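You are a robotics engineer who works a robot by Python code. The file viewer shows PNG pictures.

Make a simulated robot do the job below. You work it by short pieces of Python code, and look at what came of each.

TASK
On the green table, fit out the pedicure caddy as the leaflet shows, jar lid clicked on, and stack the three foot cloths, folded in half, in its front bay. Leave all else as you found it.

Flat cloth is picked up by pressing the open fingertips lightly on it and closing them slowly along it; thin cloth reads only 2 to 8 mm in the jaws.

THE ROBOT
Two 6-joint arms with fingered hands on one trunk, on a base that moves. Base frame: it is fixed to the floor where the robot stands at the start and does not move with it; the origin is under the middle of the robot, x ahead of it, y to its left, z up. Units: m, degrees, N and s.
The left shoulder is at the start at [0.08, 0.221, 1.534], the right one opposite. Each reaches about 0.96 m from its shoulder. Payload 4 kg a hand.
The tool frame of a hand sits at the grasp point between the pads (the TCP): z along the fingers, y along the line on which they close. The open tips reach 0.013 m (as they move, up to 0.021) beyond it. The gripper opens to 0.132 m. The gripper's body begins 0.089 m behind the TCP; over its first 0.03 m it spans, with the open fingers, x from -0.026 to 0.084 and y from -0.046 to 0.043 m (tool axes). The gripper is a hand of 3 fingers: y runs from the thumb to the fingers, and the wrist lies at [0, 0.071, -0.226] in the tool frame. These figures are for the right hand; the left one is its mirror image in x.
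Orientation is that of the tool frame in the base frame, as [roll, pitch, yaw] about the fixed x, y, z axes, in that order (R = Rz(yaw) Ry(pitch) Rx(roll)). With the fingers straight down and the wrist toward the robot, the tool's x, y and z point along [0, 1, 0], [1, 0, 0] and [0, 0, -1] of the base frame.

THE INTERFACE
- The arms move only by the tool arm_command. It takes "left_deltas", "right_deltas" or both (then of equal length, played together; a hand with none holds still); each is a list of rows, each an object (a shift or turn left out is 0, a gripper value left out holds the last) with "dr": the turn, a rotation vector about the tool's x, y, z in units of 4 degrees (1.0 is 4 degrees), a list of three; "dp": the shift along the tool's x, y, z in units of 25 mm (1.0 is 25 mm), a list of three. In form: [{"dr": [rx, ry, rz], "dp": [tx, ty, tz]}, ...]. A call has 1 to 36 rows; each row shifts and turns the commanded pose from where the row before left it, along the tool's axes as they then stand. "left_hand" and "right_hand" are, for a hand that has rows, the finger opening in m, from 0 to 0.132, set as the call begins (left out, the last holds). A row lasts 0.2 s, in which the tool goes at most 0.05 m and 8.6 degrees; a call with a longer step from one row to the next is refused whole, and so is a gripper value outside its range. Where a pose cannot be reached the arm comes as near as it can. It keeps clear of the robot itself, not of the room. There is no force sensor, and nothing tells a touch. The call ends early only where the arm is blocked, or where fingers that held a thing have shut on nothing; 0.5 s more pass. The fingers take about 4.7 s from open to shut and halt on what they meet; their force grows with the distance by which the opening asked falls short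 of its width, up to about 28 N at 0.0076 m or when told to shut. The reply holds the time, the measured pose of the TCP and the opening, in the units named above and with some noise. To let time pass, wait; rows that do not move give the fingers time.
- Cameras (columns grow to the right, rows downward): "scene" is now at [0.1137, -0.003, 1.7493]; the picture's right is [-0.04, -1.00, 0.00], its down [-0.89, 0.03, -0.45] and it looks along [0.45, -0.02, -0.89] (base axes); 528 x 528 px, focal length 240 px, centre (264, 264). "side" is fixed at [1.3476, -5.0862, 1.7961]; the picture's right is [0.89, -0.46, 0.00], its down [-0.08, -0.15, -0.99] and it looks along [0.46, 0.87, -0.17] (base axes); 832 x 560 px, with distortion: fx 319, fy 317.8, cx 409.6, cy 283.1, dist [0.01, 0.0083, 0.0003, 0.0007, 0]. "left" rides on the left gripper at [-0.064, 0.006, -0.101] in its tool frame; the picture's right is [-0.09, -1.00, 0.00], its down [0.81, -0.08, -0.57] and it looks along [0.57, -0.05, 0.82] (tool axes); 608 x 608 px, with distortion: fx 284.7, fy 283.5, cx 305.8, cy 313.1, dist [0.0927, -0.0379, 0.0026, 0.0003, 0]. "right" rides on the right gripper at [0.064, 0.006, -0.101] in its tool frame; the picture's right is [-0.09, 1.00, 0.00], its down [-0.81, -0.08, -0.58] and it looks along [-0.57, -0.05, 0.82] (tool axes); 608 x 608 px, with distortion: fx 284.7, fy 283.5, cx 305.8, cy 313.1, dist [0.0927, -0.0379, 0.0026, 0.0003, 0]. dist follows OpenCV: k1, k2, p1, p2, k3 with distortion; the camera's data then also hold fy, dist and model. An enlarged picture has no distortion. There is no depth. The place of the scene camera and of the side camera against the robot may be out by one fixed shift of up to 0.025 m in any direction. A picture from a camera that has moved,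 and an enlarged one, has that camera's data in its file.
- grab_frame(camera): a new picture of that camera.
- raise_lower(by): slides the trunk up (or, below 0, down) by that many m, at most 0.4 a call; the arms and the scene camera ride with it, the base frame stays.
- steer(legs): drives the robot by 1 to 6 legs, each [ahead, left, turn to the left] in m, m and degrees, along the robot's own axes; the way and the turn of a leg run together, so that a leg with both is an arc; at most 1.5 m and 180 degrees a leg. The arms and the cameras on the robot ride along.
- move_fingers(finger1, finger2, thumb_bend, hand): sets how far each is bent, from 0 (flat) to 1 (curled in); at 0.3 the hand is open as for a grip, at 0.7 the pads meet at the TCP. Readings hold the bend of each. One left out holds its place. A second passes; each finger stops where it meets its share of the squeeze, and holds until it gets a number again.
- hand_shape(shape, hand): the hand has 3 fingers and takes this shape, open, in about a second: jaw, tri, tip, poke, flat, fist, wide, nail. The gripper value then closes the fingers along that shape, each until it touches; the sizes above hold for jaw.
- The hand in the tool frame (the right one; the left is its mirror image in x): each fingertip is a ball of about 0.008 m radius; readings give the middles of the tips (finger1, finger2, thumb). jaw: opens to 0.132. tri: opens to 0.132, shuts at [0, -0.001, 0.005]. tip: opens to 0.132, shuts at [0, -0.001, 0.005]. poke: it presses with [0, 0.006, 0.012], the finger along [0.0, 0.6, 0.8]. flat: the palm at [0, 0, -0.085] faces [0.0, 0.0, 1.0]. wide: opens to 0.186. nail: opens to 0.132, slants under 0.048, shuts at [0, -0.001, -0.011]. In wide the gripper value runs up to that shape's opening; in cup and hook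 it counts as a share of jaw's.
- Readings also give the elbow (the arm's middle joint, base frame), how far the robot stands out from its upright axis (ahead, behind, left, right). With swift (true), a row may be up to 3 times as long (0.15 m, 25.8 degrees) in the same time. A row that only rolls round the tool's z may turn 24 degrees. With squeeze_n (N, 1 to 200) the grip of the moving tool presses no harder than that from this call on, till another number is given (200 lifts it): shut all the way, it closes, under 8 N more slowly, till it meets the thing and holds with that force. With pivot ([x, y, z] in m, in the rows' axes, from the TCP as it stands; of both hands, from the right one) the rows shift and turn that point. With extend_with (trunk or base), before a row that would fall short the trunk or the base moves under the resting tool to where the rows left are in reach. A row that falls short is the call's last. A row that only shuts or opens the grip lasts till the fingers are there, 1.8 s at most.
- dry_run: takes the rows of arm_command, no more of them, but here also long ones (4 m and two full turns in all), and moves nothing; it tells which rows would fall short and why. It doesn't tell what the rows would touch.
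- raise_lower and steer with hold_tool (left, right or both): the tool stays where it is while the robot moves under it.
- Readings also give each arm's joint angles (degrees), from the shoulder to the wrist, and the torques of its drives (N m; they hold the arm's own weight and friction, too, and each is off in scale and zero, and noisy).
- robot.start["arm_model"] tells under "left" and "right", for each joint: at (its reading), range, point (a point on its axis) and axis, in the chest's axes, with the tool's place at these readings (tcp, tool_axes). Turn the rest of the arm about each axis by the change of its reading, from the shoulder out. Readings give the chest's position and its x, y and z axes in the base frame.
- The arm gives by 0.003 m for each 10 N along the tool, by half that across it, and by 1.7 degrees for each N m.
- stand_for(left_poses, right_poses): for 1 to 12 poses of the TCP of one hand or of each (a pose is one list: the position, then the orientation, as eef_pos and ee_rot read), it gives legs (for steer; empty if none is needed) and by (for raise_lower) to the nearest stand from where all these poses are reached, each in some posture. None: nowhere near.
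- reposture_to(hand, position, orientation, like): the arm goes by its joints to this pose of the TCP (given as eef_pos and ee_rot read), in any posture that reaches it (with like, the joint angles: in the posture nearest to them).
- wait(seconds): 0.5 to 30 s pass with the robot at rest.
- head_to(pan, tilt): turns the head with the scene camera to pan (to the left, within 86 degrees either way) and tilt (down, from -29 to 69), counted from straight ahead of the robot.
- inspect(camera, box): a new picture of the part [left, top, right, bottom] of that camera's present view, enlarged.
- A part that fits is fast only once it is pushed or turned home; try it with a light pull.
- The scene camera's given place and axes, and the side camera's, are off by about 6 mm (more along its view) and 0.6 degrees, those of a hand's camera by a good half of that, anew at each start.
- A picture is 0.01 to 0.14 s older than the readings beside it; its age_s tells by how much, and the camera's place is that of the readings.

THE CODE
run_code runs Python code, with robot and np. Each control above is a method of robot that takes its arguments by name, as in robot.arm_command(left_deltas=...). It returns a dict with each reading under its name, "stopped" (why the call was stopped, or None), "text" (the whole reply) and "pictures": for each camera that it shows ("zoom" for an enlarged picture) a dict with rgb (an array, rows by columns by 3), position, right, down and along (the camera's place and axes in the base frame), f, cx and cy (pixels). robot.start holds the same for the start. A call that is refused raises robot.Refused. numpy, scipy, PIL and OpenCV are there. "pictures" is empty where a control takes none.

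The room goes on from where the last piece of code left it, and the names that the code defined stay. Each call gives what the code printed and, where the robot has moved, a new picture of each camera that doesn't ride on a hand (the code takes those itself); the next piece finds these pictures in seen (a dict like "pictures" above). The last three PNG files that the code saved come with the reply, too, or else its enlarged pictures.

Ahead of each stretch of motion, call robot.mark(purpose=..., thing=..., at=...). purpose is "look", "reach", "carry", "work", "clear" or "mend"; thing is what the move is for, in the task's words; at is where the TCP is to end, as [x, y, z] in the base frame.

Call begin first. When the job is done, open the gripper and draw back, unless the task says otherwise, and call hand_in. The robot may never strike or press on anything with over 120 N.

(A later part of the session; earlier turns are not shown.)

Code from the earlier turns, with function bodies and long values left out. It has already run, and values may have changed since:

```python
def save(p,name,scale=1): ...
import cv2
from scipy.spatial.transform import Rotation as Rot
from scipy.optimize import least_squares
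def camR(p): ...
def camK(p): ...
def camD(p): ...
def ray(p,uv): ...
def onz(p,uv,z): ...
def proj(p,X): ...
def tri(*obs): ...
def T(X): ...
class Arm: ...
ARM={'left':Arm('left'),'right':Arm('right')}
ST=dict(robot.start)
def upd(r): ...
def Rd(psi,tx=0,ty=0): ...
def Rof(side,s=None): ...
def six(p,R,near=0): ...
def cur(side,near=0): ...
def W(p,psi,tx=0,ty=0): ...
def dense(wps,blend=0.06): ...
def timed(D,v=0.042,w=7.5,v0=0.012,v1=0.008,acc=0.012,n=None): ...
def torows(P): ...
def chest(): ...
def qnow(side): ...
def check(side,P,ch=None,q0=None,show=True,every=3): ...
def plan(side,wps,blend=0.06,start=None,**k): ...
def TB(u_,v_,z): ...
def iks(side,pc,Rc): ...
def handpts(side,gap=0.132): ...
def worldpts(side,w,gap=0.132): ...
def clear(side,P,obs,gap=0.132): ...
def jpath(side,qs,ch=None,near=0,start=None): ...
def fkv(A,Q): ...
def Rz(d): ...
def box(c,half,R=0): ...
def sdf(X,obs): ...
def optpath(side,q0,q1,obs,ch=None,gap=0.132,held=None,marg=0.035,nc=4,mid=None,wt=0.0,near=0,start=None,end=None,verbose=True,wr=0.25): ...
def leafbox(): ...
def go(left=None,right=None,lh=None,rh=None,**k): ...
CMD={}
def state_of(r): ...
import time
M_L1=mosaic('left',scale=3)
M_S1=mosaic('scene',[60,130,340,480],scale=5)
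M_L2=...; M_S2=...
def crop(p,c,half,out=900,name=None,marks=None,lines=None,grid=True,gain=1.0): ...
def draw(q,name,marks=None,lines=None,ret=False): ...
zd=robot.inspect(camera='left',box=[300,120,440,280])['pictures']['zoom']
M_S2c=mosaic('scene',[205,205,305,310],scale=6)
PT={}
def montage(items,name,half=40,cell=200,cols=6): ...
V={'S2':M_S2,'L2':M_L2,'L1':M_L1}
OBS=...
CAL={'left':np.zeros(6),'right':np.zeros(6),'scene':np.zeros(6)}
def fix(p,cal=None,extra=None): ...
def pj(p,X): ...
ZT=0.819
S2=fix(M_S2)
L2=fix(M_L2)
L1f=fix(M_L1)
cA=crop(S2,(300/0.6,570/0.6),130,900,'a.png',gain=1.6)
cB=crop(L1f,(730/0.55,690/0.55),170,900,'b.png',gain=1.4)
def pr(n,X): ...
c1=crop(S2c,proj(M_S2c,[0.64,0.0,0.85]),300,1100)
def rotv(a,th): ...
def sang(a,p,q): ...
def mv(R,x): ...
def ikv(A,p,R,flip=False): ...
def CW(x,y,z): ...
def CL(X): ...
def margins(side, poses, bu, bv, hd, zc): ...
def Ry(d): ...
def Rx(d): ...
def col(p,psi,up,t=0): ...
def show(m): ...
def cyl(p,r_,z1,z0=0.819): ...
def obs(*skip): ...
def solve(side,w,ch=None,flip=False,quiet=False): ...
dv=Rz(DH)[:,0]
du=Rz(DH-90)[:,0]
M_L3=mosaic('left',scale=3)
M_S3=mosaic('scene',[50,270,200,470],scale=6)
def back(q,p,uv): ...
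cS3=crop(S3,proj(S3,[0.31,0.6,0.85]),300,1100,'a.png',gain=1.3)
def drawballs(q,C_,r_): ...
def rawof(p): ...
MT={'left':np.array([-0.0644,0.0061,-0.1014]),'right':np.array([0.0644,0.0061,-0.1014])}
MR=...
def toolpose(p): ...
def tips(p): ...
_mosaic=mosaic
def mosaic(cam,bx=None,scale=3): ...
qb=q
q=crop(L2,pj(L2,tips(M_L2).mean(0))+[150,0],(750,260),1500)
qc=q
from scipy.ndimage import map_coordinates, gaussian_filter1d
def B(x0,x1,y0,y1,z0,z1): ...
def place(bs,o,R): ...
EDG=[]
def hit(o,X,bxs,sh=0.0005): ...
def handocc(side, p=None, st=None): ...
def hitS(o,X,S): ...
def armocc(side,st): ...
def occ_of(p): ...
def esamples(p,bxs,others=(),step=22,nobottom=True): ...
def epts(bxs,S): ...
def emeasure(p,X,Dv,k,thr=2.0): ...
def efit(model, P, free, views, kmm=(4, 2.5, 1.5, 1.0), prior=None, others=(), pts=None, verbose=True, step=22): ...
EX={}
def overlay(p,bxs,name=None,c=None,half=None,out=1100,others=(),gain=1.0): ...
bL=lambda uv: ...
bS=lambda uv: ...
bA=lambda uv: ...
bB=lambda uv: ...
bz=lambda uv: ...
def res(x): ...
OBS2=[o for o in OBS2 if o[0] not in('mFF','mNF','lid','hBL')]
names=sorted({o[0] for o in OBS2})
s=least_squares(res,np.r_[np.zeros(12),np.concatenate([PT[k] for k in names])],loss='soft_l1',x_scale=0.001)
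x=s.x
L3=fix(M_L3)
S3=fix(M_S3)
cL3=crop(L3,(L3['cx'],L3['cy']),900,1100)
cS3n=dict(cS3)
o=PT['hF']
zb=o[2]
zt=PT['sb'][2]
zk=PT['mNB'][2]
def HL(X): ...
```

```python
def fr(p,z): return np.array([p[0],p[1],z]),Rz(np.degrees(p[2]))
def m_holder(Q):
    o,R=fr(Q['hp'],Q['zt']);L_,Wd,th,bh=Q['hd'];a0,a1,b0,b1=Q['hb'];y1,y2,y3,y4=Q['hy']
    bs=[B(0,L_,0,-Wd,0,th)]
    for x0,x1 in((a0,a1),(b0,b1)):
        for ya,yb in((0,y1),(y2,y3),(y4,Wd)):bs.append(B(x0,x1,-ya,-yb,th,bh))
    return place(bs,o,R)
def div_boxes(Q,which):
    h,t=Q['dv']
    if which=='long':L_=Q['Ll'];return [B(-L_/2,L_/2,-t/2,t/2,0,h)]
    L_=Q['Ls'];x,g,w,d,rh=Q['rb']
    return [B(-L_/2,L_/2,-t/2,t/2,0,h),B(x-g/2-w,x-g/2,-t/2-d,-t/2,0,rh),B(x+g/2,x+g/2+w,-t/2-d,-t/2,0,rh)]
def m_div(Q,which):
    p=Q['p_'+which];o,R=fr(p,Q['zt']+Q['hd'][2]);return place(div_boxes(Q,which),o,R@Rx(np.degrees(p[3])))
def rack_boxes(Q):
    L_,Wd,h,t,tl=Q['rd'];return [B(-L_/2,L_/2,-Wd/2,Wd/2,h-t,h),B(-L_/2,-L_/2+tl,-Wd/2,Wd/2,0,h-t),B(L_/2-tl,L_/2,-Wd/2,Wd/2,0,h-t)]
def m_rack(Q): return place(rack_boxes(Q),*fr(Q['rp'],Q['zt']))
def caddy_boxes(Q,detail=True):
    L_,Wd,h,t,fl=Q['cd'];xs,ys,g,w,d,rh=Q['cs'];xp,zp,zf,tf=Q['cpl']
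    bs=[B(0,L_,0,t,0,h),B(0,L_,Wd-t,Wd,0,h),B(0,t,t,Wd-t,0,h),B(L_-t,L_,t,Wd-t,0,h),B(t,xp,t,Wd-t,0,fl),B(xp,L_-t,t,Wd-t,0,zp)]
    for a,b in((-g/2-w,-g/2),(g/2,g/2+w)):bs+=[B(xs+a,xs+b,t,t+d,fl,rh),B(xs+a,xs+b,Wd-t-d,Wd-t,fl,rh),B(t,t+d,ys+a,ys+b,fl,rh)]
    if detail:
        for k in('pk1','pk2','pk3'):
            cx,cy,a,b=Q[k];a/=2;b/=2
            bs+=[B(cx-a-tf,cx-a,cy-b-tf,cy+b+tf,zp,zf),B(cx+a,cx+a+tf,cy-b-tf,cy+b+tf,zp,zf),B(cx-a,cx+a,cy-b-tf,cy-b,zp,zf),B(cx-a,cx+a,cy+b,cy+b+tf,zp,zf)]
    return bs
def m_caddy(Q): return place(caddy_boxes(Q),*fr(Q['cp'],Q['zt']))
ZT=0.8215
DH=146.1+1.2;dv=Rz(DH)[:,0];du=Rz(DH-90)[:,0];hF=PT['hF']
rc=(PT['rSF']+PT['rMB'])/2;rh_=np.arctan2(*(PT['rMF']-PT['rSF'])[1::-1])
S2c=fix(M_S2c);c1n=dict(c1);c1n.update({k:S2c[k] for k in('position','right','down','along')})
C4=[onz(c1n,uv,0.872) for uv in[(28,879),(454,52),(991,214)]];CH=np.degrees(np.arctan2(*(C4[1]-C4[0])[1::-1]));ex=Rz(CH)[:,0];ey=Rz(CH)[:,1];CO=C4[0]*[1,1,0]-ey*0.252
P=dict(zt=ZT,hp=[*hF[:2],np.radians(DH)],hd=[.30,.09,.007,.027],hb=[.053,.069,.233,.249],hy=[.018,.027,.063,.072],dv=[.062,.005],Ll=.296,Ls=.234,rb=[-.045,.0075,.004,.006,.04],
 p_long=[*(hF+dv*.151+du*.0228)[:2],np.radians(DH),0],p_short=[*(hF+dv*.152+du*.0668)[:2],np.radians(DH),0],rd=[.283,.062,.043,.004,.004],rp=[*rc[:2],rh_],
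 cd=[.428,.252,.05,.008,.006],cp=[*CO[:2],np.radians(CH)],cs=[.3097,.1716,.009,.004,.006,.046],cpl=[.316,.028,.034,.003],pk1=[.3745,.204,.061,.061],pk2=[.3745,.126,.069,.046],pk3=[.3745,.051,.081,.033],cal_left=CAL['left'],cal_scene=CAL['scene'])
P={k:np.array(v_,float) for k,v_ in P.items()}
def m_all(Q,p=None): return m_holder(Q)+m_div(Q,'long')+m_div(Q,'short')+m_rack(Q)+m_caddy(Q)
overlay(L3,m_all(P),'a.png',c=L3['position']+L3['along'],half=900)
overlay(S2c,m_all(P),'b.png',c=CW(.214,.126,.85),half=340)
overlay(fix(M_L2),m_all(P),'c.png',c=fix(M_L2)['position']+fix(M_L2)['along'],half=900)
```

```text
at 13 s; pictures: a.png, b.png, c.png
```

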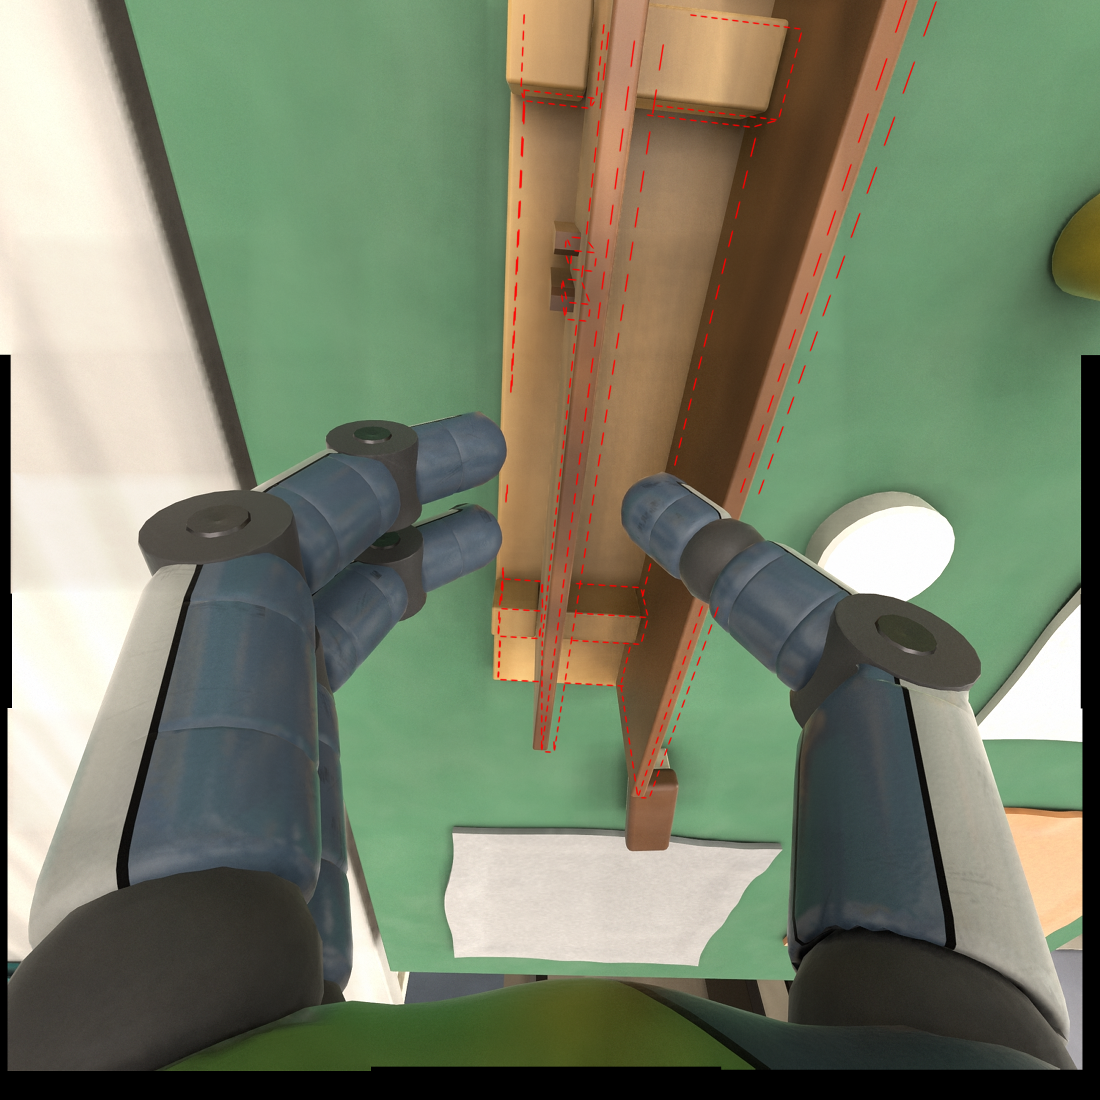

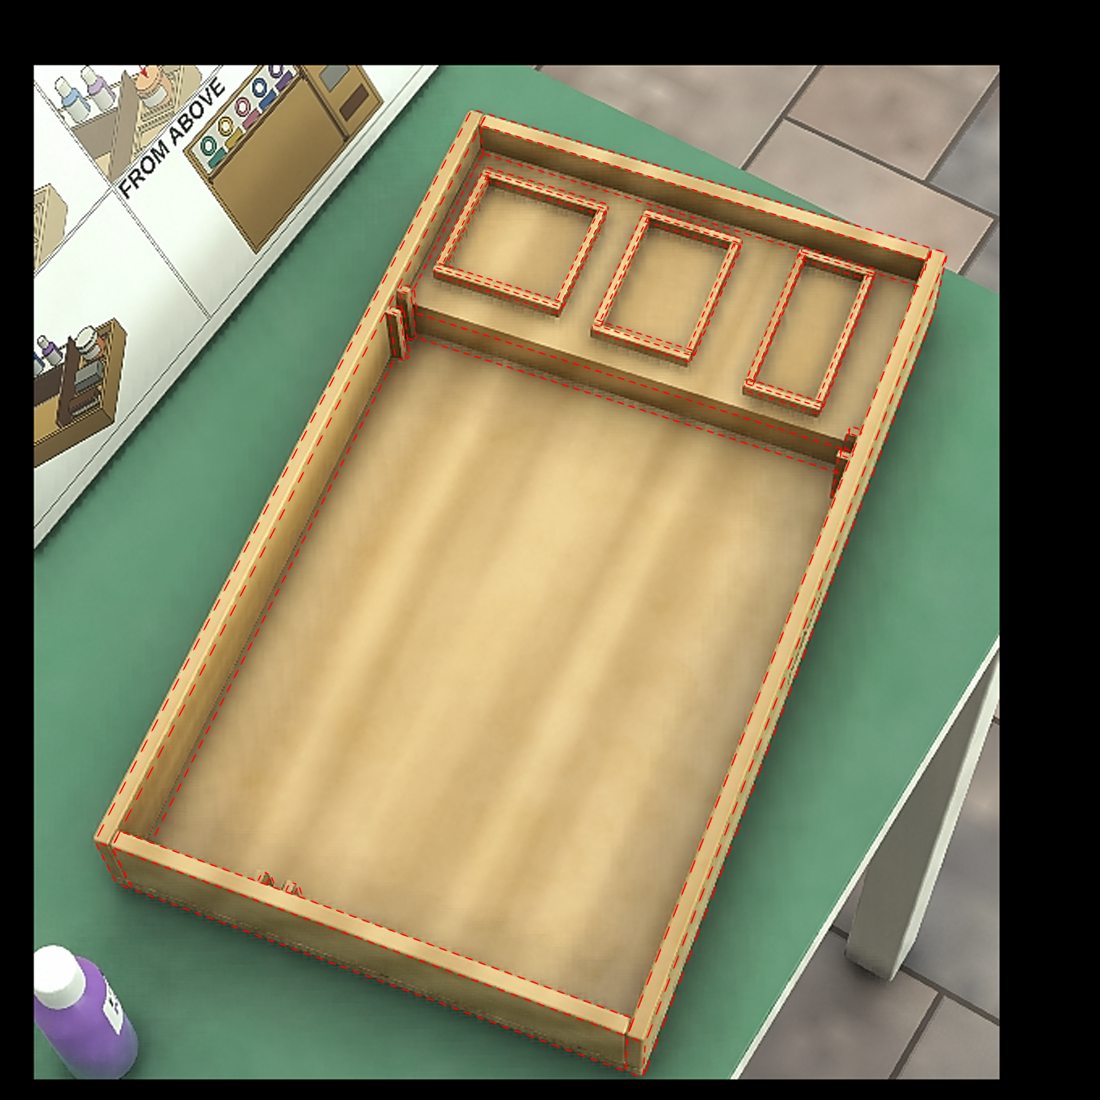

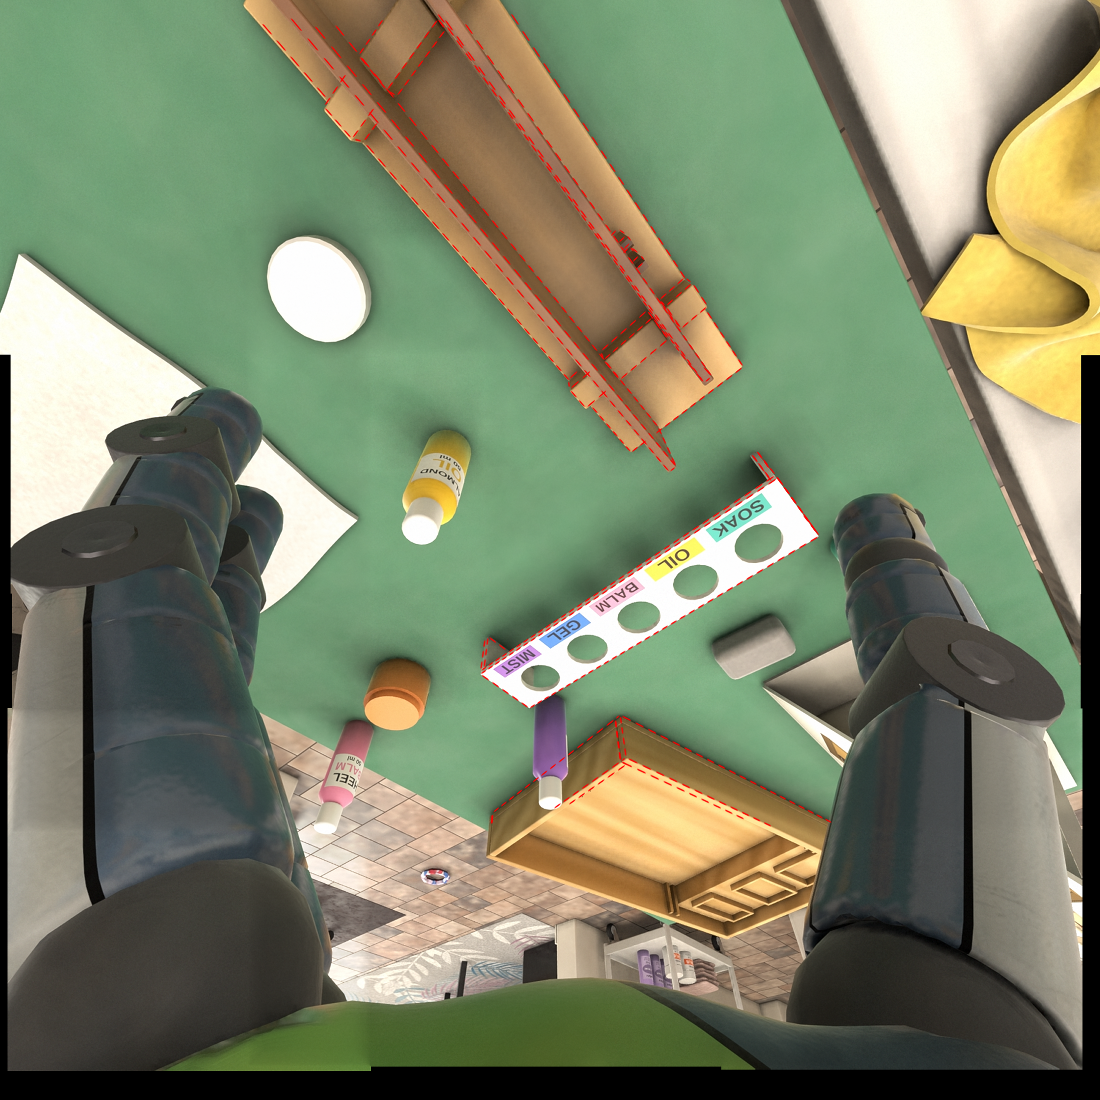

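```python
_handocc=handocc
def handocc(side,p=None,st=None):
    S=_handocc(side,p,st)
    if p is not None:S[-1,3]=0.030
    return S
M_S1['st']={};M_S2['st']={};M_S2c['st']={};M_S3['st']=dict(ST);M_L1['st']={};M_L2['st']={};M_L3['st']={}
stS2=dict(ST);stS2.update({'left_eef_pos':[0.3281,0.5795,1.0706],'left_ee_rot':Rot.from_matrix(Rd(189.9)).as_euler('xyz',degrees=True),'left_joint angles':[63.1,2.7,0,108,31.4,-84.7,131.3],'left_fingertips':robot.start['left_fingertips']});M_S2['st']=stS2
for k,p in dict(L1=M_L1,L2=M_L2,L3=M_L3,S2=M_S2,S3=M_S3).items():p['tag']=k
M_S2c['tag']='S2';zd['tag']='L2'
P['hp'][:2]+=du[:2]*0.0012;P['p_long'][:2]+=du[:2]*0.0012;P['p_short'][:2]+=du[:2]*0.0012
for k in('L1','L2','L3','S2','S3'):P['ex_'+k]=np.zeros(6)
sig6=lambda a,t:np.array([np.radians(a)]*3+[t]*3)
prior={k:(P[k].copy(),0.003) for k in P if k[:3] not in('cal','ex_')}
for k in('hp','rp','cp','p_long','p_short'):prior[k]=(P[k].copy(),0.02)
prior.update(cal_left=(0,sig6(.35,.003)),cal_scene=(0,sig6(.6,.015)))
for k in('L1','L2','L3'):prior['ex_'+k]=(0,sig6(.08,.0006))
for k in('S2','S3'):prior['ex_'+k]=(0,sig6(.03,.0003))
VW=[M_L1,M_L2,zd,M_L3,M_S2,M_S2c,M_S3]
t0=time.time();P1=efit(m_all,P,list(P),VW,kmm=(3,2,1.3,1.0),prior=prior);print(time.time()-t0)
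def adopt(Q):
    for k in Q:
        if k.startswith('cal_'):CAL[k[4:]]=Q[k]
        if k.startswith('ex_'):EX[k[3:]]=Q[k]
def F(p): return fix(p,None,EX.get(p.get('tag')))
adopt(P1)
L3=F(M_L3);q=crop(L3,(L3['cx'],L3['cy']-250),650,1100);drawballs(q,tips(M_L3),0.008);overlay(q,m_all(P1),'a.png')
overlay(F(M_S3),m_all(P1),'b.png',c=[0.31,0.6,0.85],half=300)
```

```text
n/median mm per view: [(204, 0.08), (658, 0.09), (220, 0.08), (337, 0.14), (446, 0.11), (351, 0.1), (192, 0.15)]
  zt 0.8216 +- 0.0022
  hp [0.4075 0.5007 2.5645] +- [0.0004 0.0004 0.0023]
  hd [0.3002 0.0901 0.0063 0.0262] +- [0.0006 0.0002 0.0011 0.0011]
  hb [0.0521 0.0677 0.2325 0.2478] +- [0.0002 0.0002 0.0004 0.0005]
  hy [0.0186 0.0272 0.0649 0.0711] +- [0.0004 0.0002 0.0002 0.0002]
  dv [0.062  0.0055] +- [0.0002 0.0001]
  Ll 0.2952 +- 0.0009
  Ls 0.2344 +- 0.001
  rb [-0.0445  0.0063  0.0037  0.0058  0.0404] +- [0.0005 0.0004 0.0003 0.0002 0.0011]
  p_long [ 0.2942  0.6021  2.5646 -0.0036] +- [0.0006 0.0005 0.0023 0.0015]
  p_short [ 0.3184  0.6394  2.565  -0.0079] +- [0.0007 0.0005 0.0023 0.0016]
  rd [0.2815 0.0618 0.0426 0.0044 0.0043] +- [0.0005 0.0001 0.0011 0.0002 0.0002]
  rp [ 0.4464  0.3879 -2.1435] +- [0.0005 0.0005 0.0024]
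  cd [0.4275 0.2524 0.0501 0.0075 0.0064] +- [0.0009 0.0005 0.001  0.0001 0.0011]
  cp [ 0.4104 -0.0215 -0.3827] +- [0.0012 0.0009 0.0023]
  cs [0.3085 0.169  0.0098 0.0038 0.0068 0.046 ] +- [0.0007 0.0005 0.0005 0.0004 0.0005 0.0011]
  cpl [0.3154 0.0318 0.0317 0.0034] +- [0.0007 0.0011 0.0011 0.0001]
  pk1 [0.3745 0.2041 0.0606 0.0605] +- [0.0008 0.0004 0.0003 0.0003]
  pk2 [0.3745 0.126  0.0708 0.0443] +- [0.0008 0.0003 0.0004 0.0003]
  pk3 [0.3747 0.0511 0.0811 0.0319] +- [0.0008 0.0002 0.0005 0.0003]
  cal_left [-0.0239 -0.0823 -0.1293 -2.3153  2.9549  2.3215] +- [0.0626 0.0889 0.1127 0.4939 1.3151 1.8051]
  cal_scene [ 0.2429 -0.3177 -0.9767 -6.1244 -8.971   2.5651] +- [0.0744 0.1064 0.1187 1.8684 1.9735 2.5526]
  ex_L1 [ 0.0318  0.0375  0.0072  0.0335 -0.2223  0.3911] +- [0.0632 0.0671 0.0567 0.565  0.5585 0.4369]
  ex_L2 [ 0.0781 -0.0005 -0.0102  0.1173 -0.0703 -0.118 ] +- [0.0607 0.0649 0.0511 0.587  0.5868 0.4143]
  ex_L3 [ 0.0747  0.0067  0.0059 -0.1624  0.2835 -0.2813] +- [0.0694 0.0678 0.054  0.5407 0.5632 0.4194]
  ex_S2 [-0.0032 -0.0015  0.0054 -0.0131 -0.01    0.0243] +- [0.0235 0.0244 0.026  0.2838 0.2846 0.2908]
  ex_S3 [ 0.0027  0.0009 -0.0028  0.0167  0.0121 -0.0236] +- [0.0236 0.0244 0.026  0.2839 0.2847 0.2909]
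41.077783823013306
at 13 s; pictures: a.png, b.png
```

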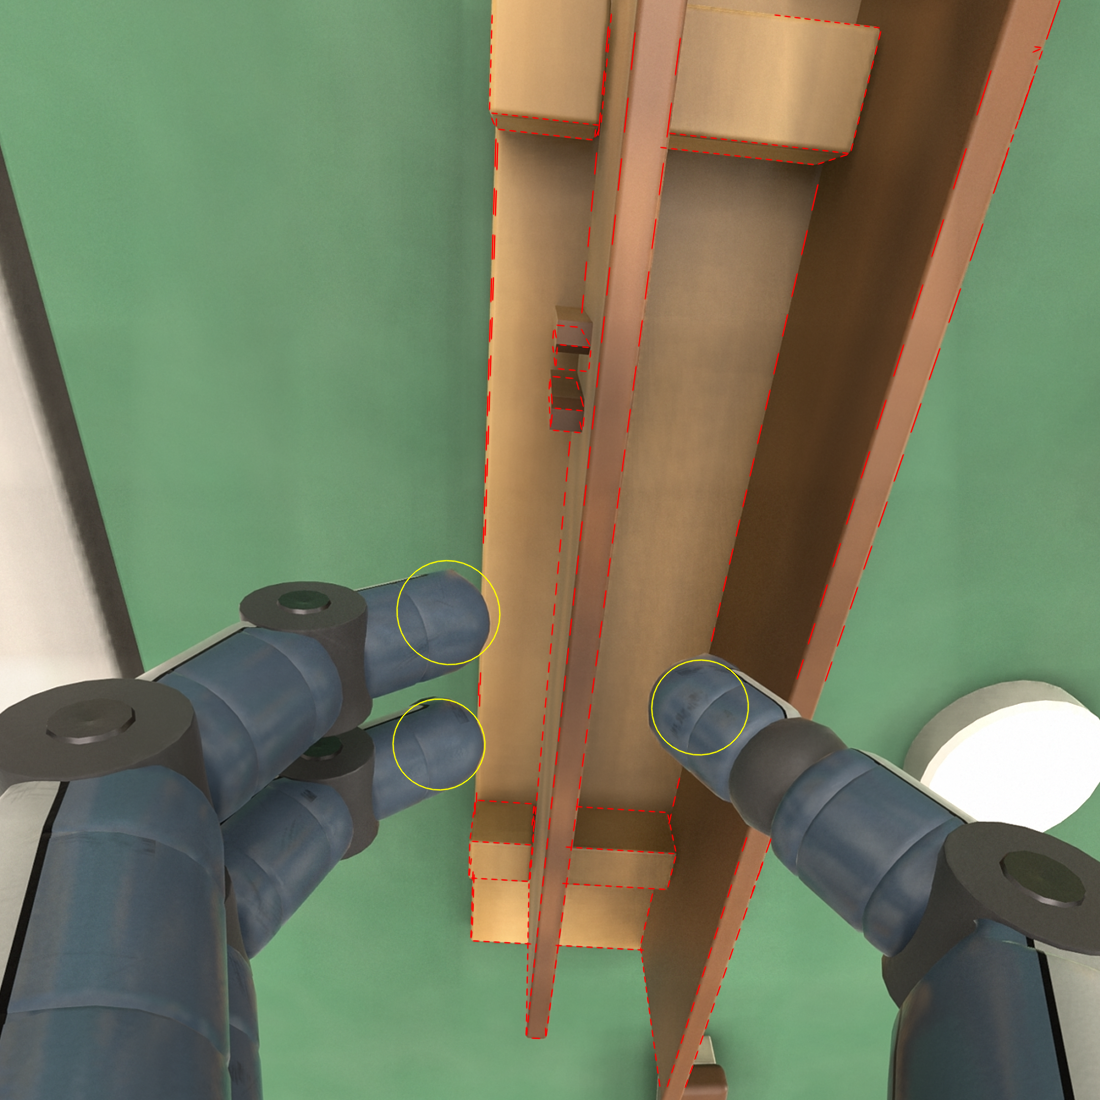

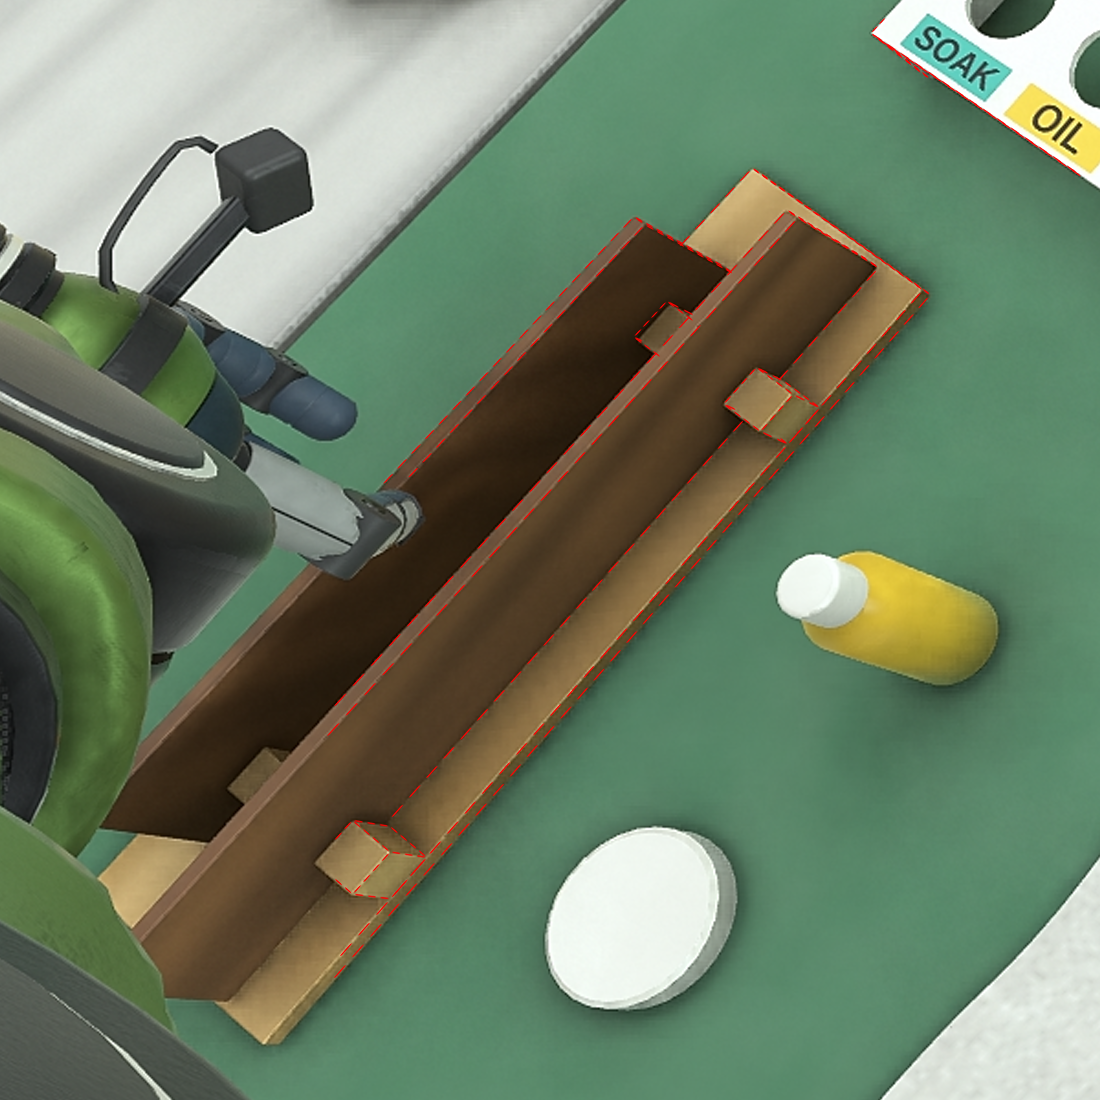

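```python
P=P1;ZT=float(P['zt'])
def onx(q,p,uv,x):
    t,R=toolpose(p);o=R.T@(q['position']-t);d=R.T@ray(q,uv);return o+d*(x-o[0])/d[0]
for n_,uv,x in[('f1 distal disc',(303,600),-.0225),('f1 distal disc outer',(241,606),-.022),('f1 mid disc',(90,720),-.024),('f2 distal disc',(322,747),.002),('thumb distal ball',(785,775),0),('thumb ball outer',(835,735),0),('thumb mid disc',(1037,877),-.012),('thumb nail',(780,705),0),('thumb link2 outer',(950,820),0)]:
    print(n_,onx(q,M_L3,uv,x))
t,R=toolpose(M_L3);print(six(t,R,56),CMD['left'])
```

```text
f1 distal disc [-0.0225  0.0355 -0.0168]
f1 distal disc outer [-0.022   0.0423 -0.019 ]
f1 mid disc [-0.024   0.0444 -0.0486]
f2 distal disc [ 0.002   0.0362 -0.0131]
thumb distal ball [ 0.     -0.0324 -0.0138]
thumb ball outer [ 0.     -0.0442 -0.0011]
thumb mid disc [-0.012  -0.0471 -0.0462]
thumb nail [ 0.     -0.0372  0.0074]
thumb link2 outer [ 0.     -0.0542 -0.0217]
[ 0.3232  0.6397  0.911  56.3929 -0.2839  0.2614] [ 0.3227  0.6399  0.912  56.1     0.      0.    ]
at 13 s; pictures: none, as the robot has not moved
```

```python
def now(side,near=None):
    p=robot.grab_frame(camera=side)['pictures'][side];p['cam']=side;t,R=toolpose(p)
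    return six(t,R,CMD[side][3] if near is None else near)
def hold(w,n): return np.tile(w,(n+1,1))
def cat(*Ps): return np.vstack([Ps[0]]+[p[1:] for p in Ps[1:]])
def line(a,b,n): 
    s=np.linspace(0,1,n+1)[:,None];s=0.5*s+0.5*(3*s**2-2*s**3);return a+(b-a)*s
ps=P['p_short'];DH=np.degrees(ps[2]);dv=Rz(DH)[:,0];du=Rz(DH-90)[:,0]
g=np.array([*ps[:2],0])-dv*0.002+du*0.0001
w0=now('left');w1=W([*g[:2],0.9095],DH-90)
robot.mark(purpose='reach',thing='short divider',at=[*g[:2],0.878])
r=go(line(w0,w1,2),lh=0.016)
print(now('left')-w1)
r=upd(robot.raise_lower(by=-0.031));w=now('left');print(r['stopped'],w,r['left_finger_gap'],r['left_fingertips'])
m=mosaic('left',[200,100,460,420],3);L_=F(m);overlay(L_,m_all(P),'a.png')
```

```text
t 14.4 stopped None
left at [ 0.3192  0.6391  0.9094 56.9003  0.2805 -0.3022] err [-1.   0.7 -0.1 -0.1  0.3 -0.3] gap 0.018 q [59.9, 34.9, 0.0, 33.4, -2.0, -107.8, -3.1]
[-0.0003  0.0002 -0.0001 -0.1049  0.2565 -0.2763]
None [ 0.3195  0.6388  0.8787 56.8637  0.262  -0.2914] 0.0165 [[-0.0123, 0.0161, 0.0054], [0.0122, 0.0166, 0.0049], [-0.0004, -0.0164, 0.0043]]
at 16 s; pictures: scene, side, a.png
```

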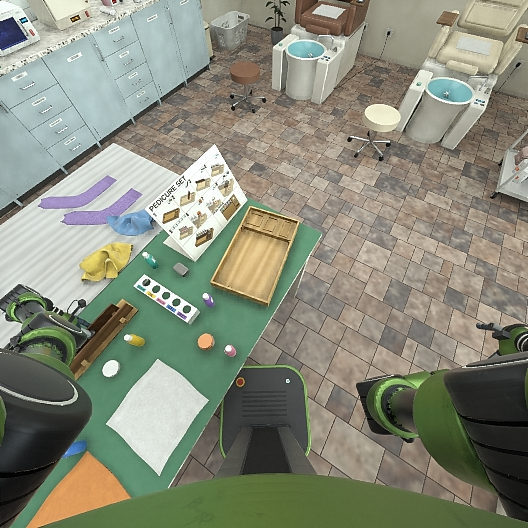

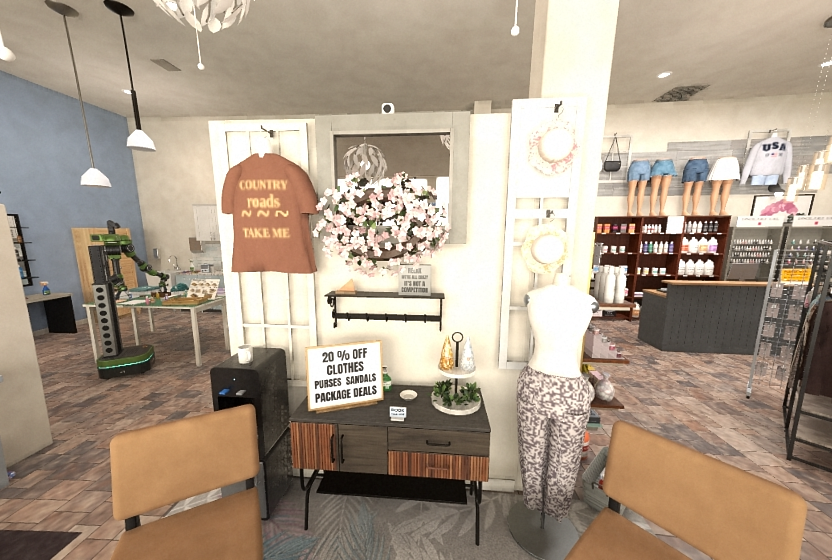

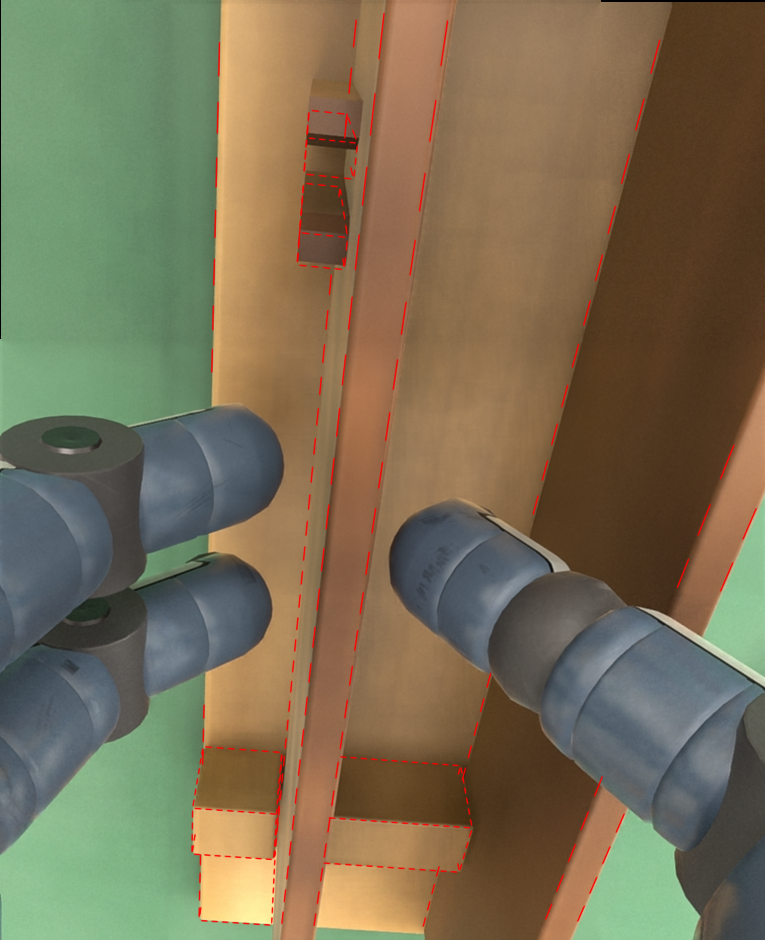

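```python
r=go(hold(w,1),lh=0.0);print(r['left_fingertips'])
robot.mark(purpose='carry',thing='short divider',at=[*g[:2],0.912])
r=upd(robot.raise_lower(by=0.034));w=now('left');print(r['stopped'],w,r['left_finger_gap'],r['left_fingertips'])
M_L4=mosaic('left',[150,0,520,520],3);M_S4=mosaic('scene',[60,285,150,385],6)
def pose6(x): return np.array(x[:3]),Rot.from_rotvec(x[3:]).as_matrix()
def to6(t,R): return np.r_[t,Rot.from_matrix(R).as_rotvec()]
tg,Rg=w[:3]-[0,0,0.034],Rd(*w[3:])
o,R=fr(P['p_short'],ZT+P['hd'][2]);R=R@Rx(np.degrees(P['p_short'][3]))
IN0=(Rg.T@(o-tg),Rg.T@R)   # object in tool
def inhand(x,IN): return IN[0]+x[3:],Rot.from_rotvec(x[:3]).as_matrix()@IN[1]
def held_boxes(bs,IN,t,R): return place(bs,t+R@IN[0],R@IN[1])
tw,Rw=toolpose(M_L4)
def mh(Q,p=None): return held_boxes(div_boxes(Q,'short')[:1],inhand(Q['ih'],IN0),tw,Rw)
Q=efit(mh,{**P,'ih':np.zeros(6)},['ih'],[M_L4,M_S4],kmm=(3,2,1),prior={'ih':(0,sig6(2,.002))},others=m_holder(P)+m_div(P,'long'))
print(np.degrees(Q['ih'][:3]),Q['ih'][3:]*1e3);INs=inhand(Q['ih'],IN0)
overlay(F(M_L4),mh(Q)+m_holder(P)+m_div(P,'long'),'a.png');overlay(F(M_S4),mh(Q)+m_holder(P)+m_div(P,'long'),'b.png',c=[0.31,0.63,0.88],half=280)
```

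```text
t 17.8 stopped None
left at [ 0.3194  0.6389  0.8794 56.9004  0.3643 -0.3568] err [-0.1  0.1  0.7  0.   0.1 -0.1] gap 0.0045 q [59.9, 34.5, 0.0, 34.2, -1.9, -108.1, -3.0]
[[-0.0116, 0.0081, 0.0055], [0.0121, 0.0083, 0.0048], [0.0005, -0.0092, 0.0021]]
None [ 0.3205  0.6382  0.9131 56.8393  0.2652 -0.2798] 0.0045 [[-0.0116, 0.0081, 0.0055], [0.0121, 0.0083, 0.0048], [0.0005, -0.0092, 0.0021]]
n/median mm per view: [(104, 0.14), (28, 0.16)]
  ih [ 0.0439 -0.0002  0.0078 -0.0012 -0.0008 -0.0016] +- [0.0021 0.0034 0.0009 0.0003 0.0001 0.0003]
[ 2.5131 -0.0117  0.446 ] [-1.1544 -0.8289 -1.5958]
at 19 s; pictures: scene, side, a.png, b.png
```

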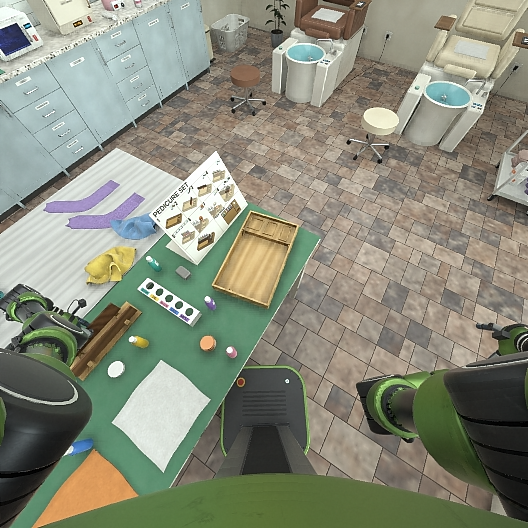

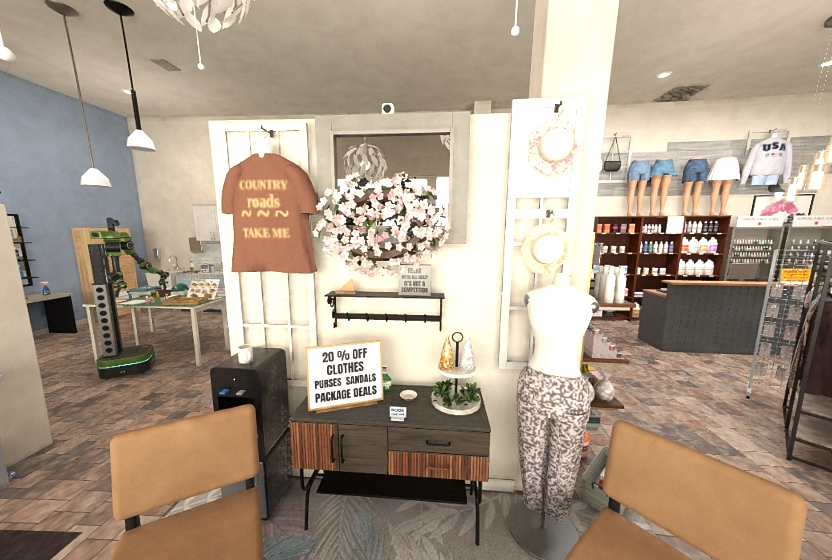

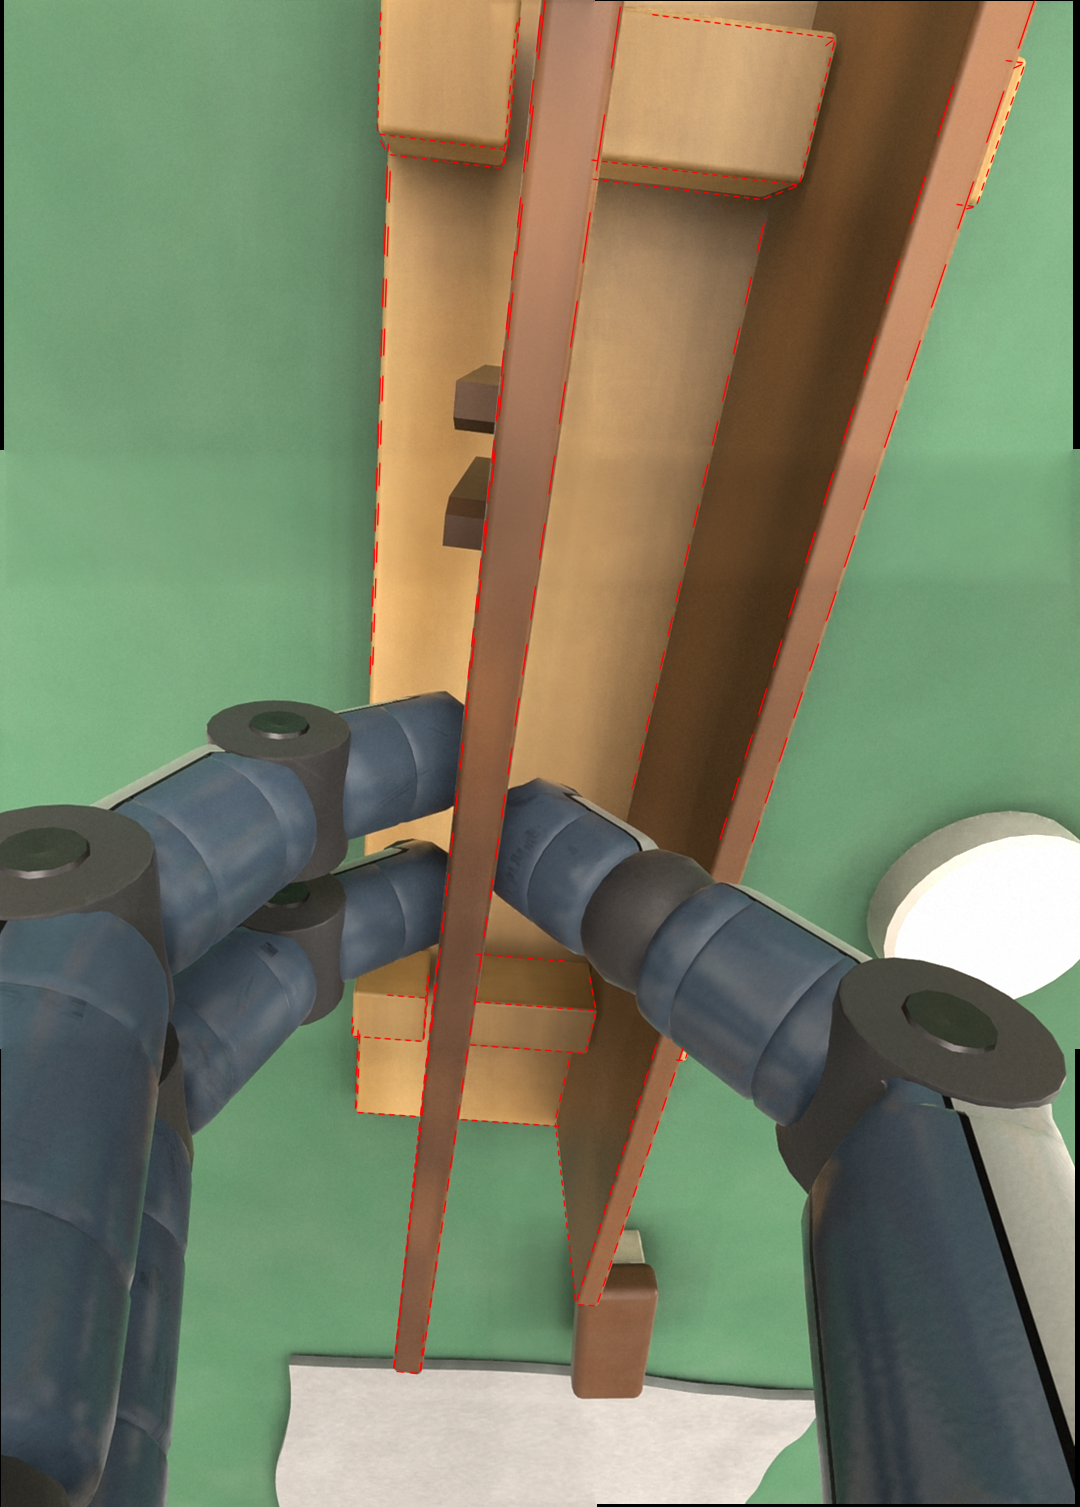

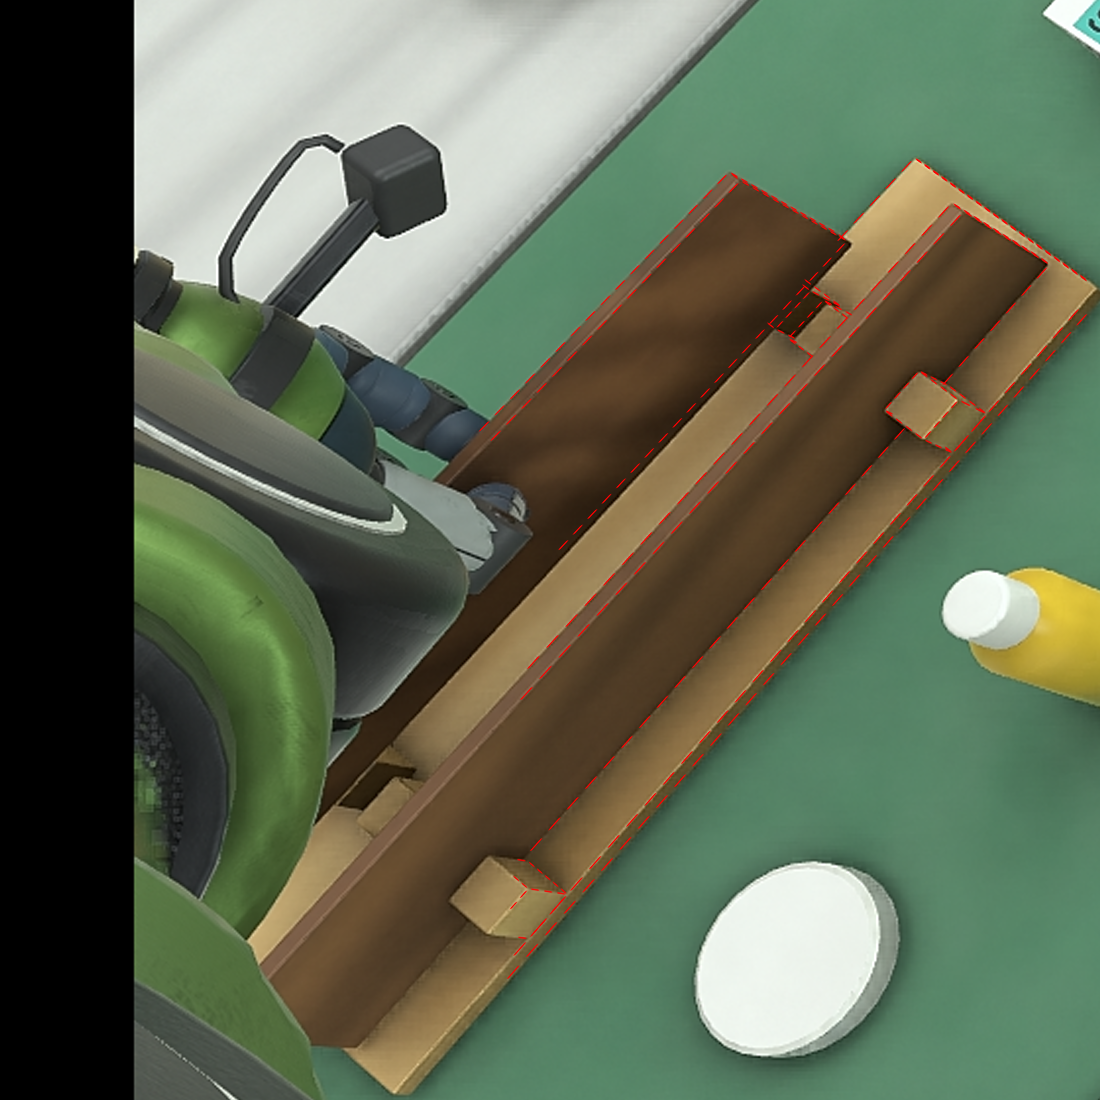

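```python
def inhand(x,IN):
    Rr=Rot.from_rotvec(x[:3]).as_matrix();pv=np.array([0,0,0.004]);return Rr@(IN[0]-pv)+pv+x[3:],Rr@IN[1]
for a0 in(7,10):
    x0=np.array([np.radians(a0),0,0,-.001,0,-.001])
    Q=efit(mh,{**P,'ih':x0},['ih'],[M_L4,M_S4],kmm=(3,2,1),prior={'ih':(x0,sig6(3,.002))},others=m_holder(P)+m_div(P,'long'))
    print(np.degrees(Q['ih'][:3]),Q['ih'][3:]*1e3)
INs=inhand(Q['ih'],IN0)
bs=held_boxes(div_boxes(P,'short'),INs,tw,Rw)
overlay(F(M_L4),bs+m_holder(P)+m_div(P,'long'),'a.png',c=tw-dv*0.03,half=400,out=900);overlay(F(M_S4),bs+m_holder(P)+m_div(P,'long'),'b.png',c=[0.34,0.61,0.88],half=180,out=900)
```

```text
n/median mm per view: [(110, 0.12), (29, 0.24)]
  ih [ 0.1155 -0.0003  0.0082 -0.0015  0.0001 -0.0019] +- [0.002  0.0037 0.0009 0.0003 0.0001 0.0003]
[ 6.6194 -0.0174  0.4694] [-1.4849  0.1287 -1.917 ]
n/median mm per view: [(110, 0.12), (29, 0.24)]
  ih [ 0.1156 -0.0003  0.0082 -0.0015  0.0001 -0.0019] +- [0.002  0.0036 0.0009 0.0003 0.0001 0.0003]
[ 6.6259 -0.018   0.4692] [-1.4832  0.1305 -1.9115]
at 19 s; pictures: a.png, b.png
```

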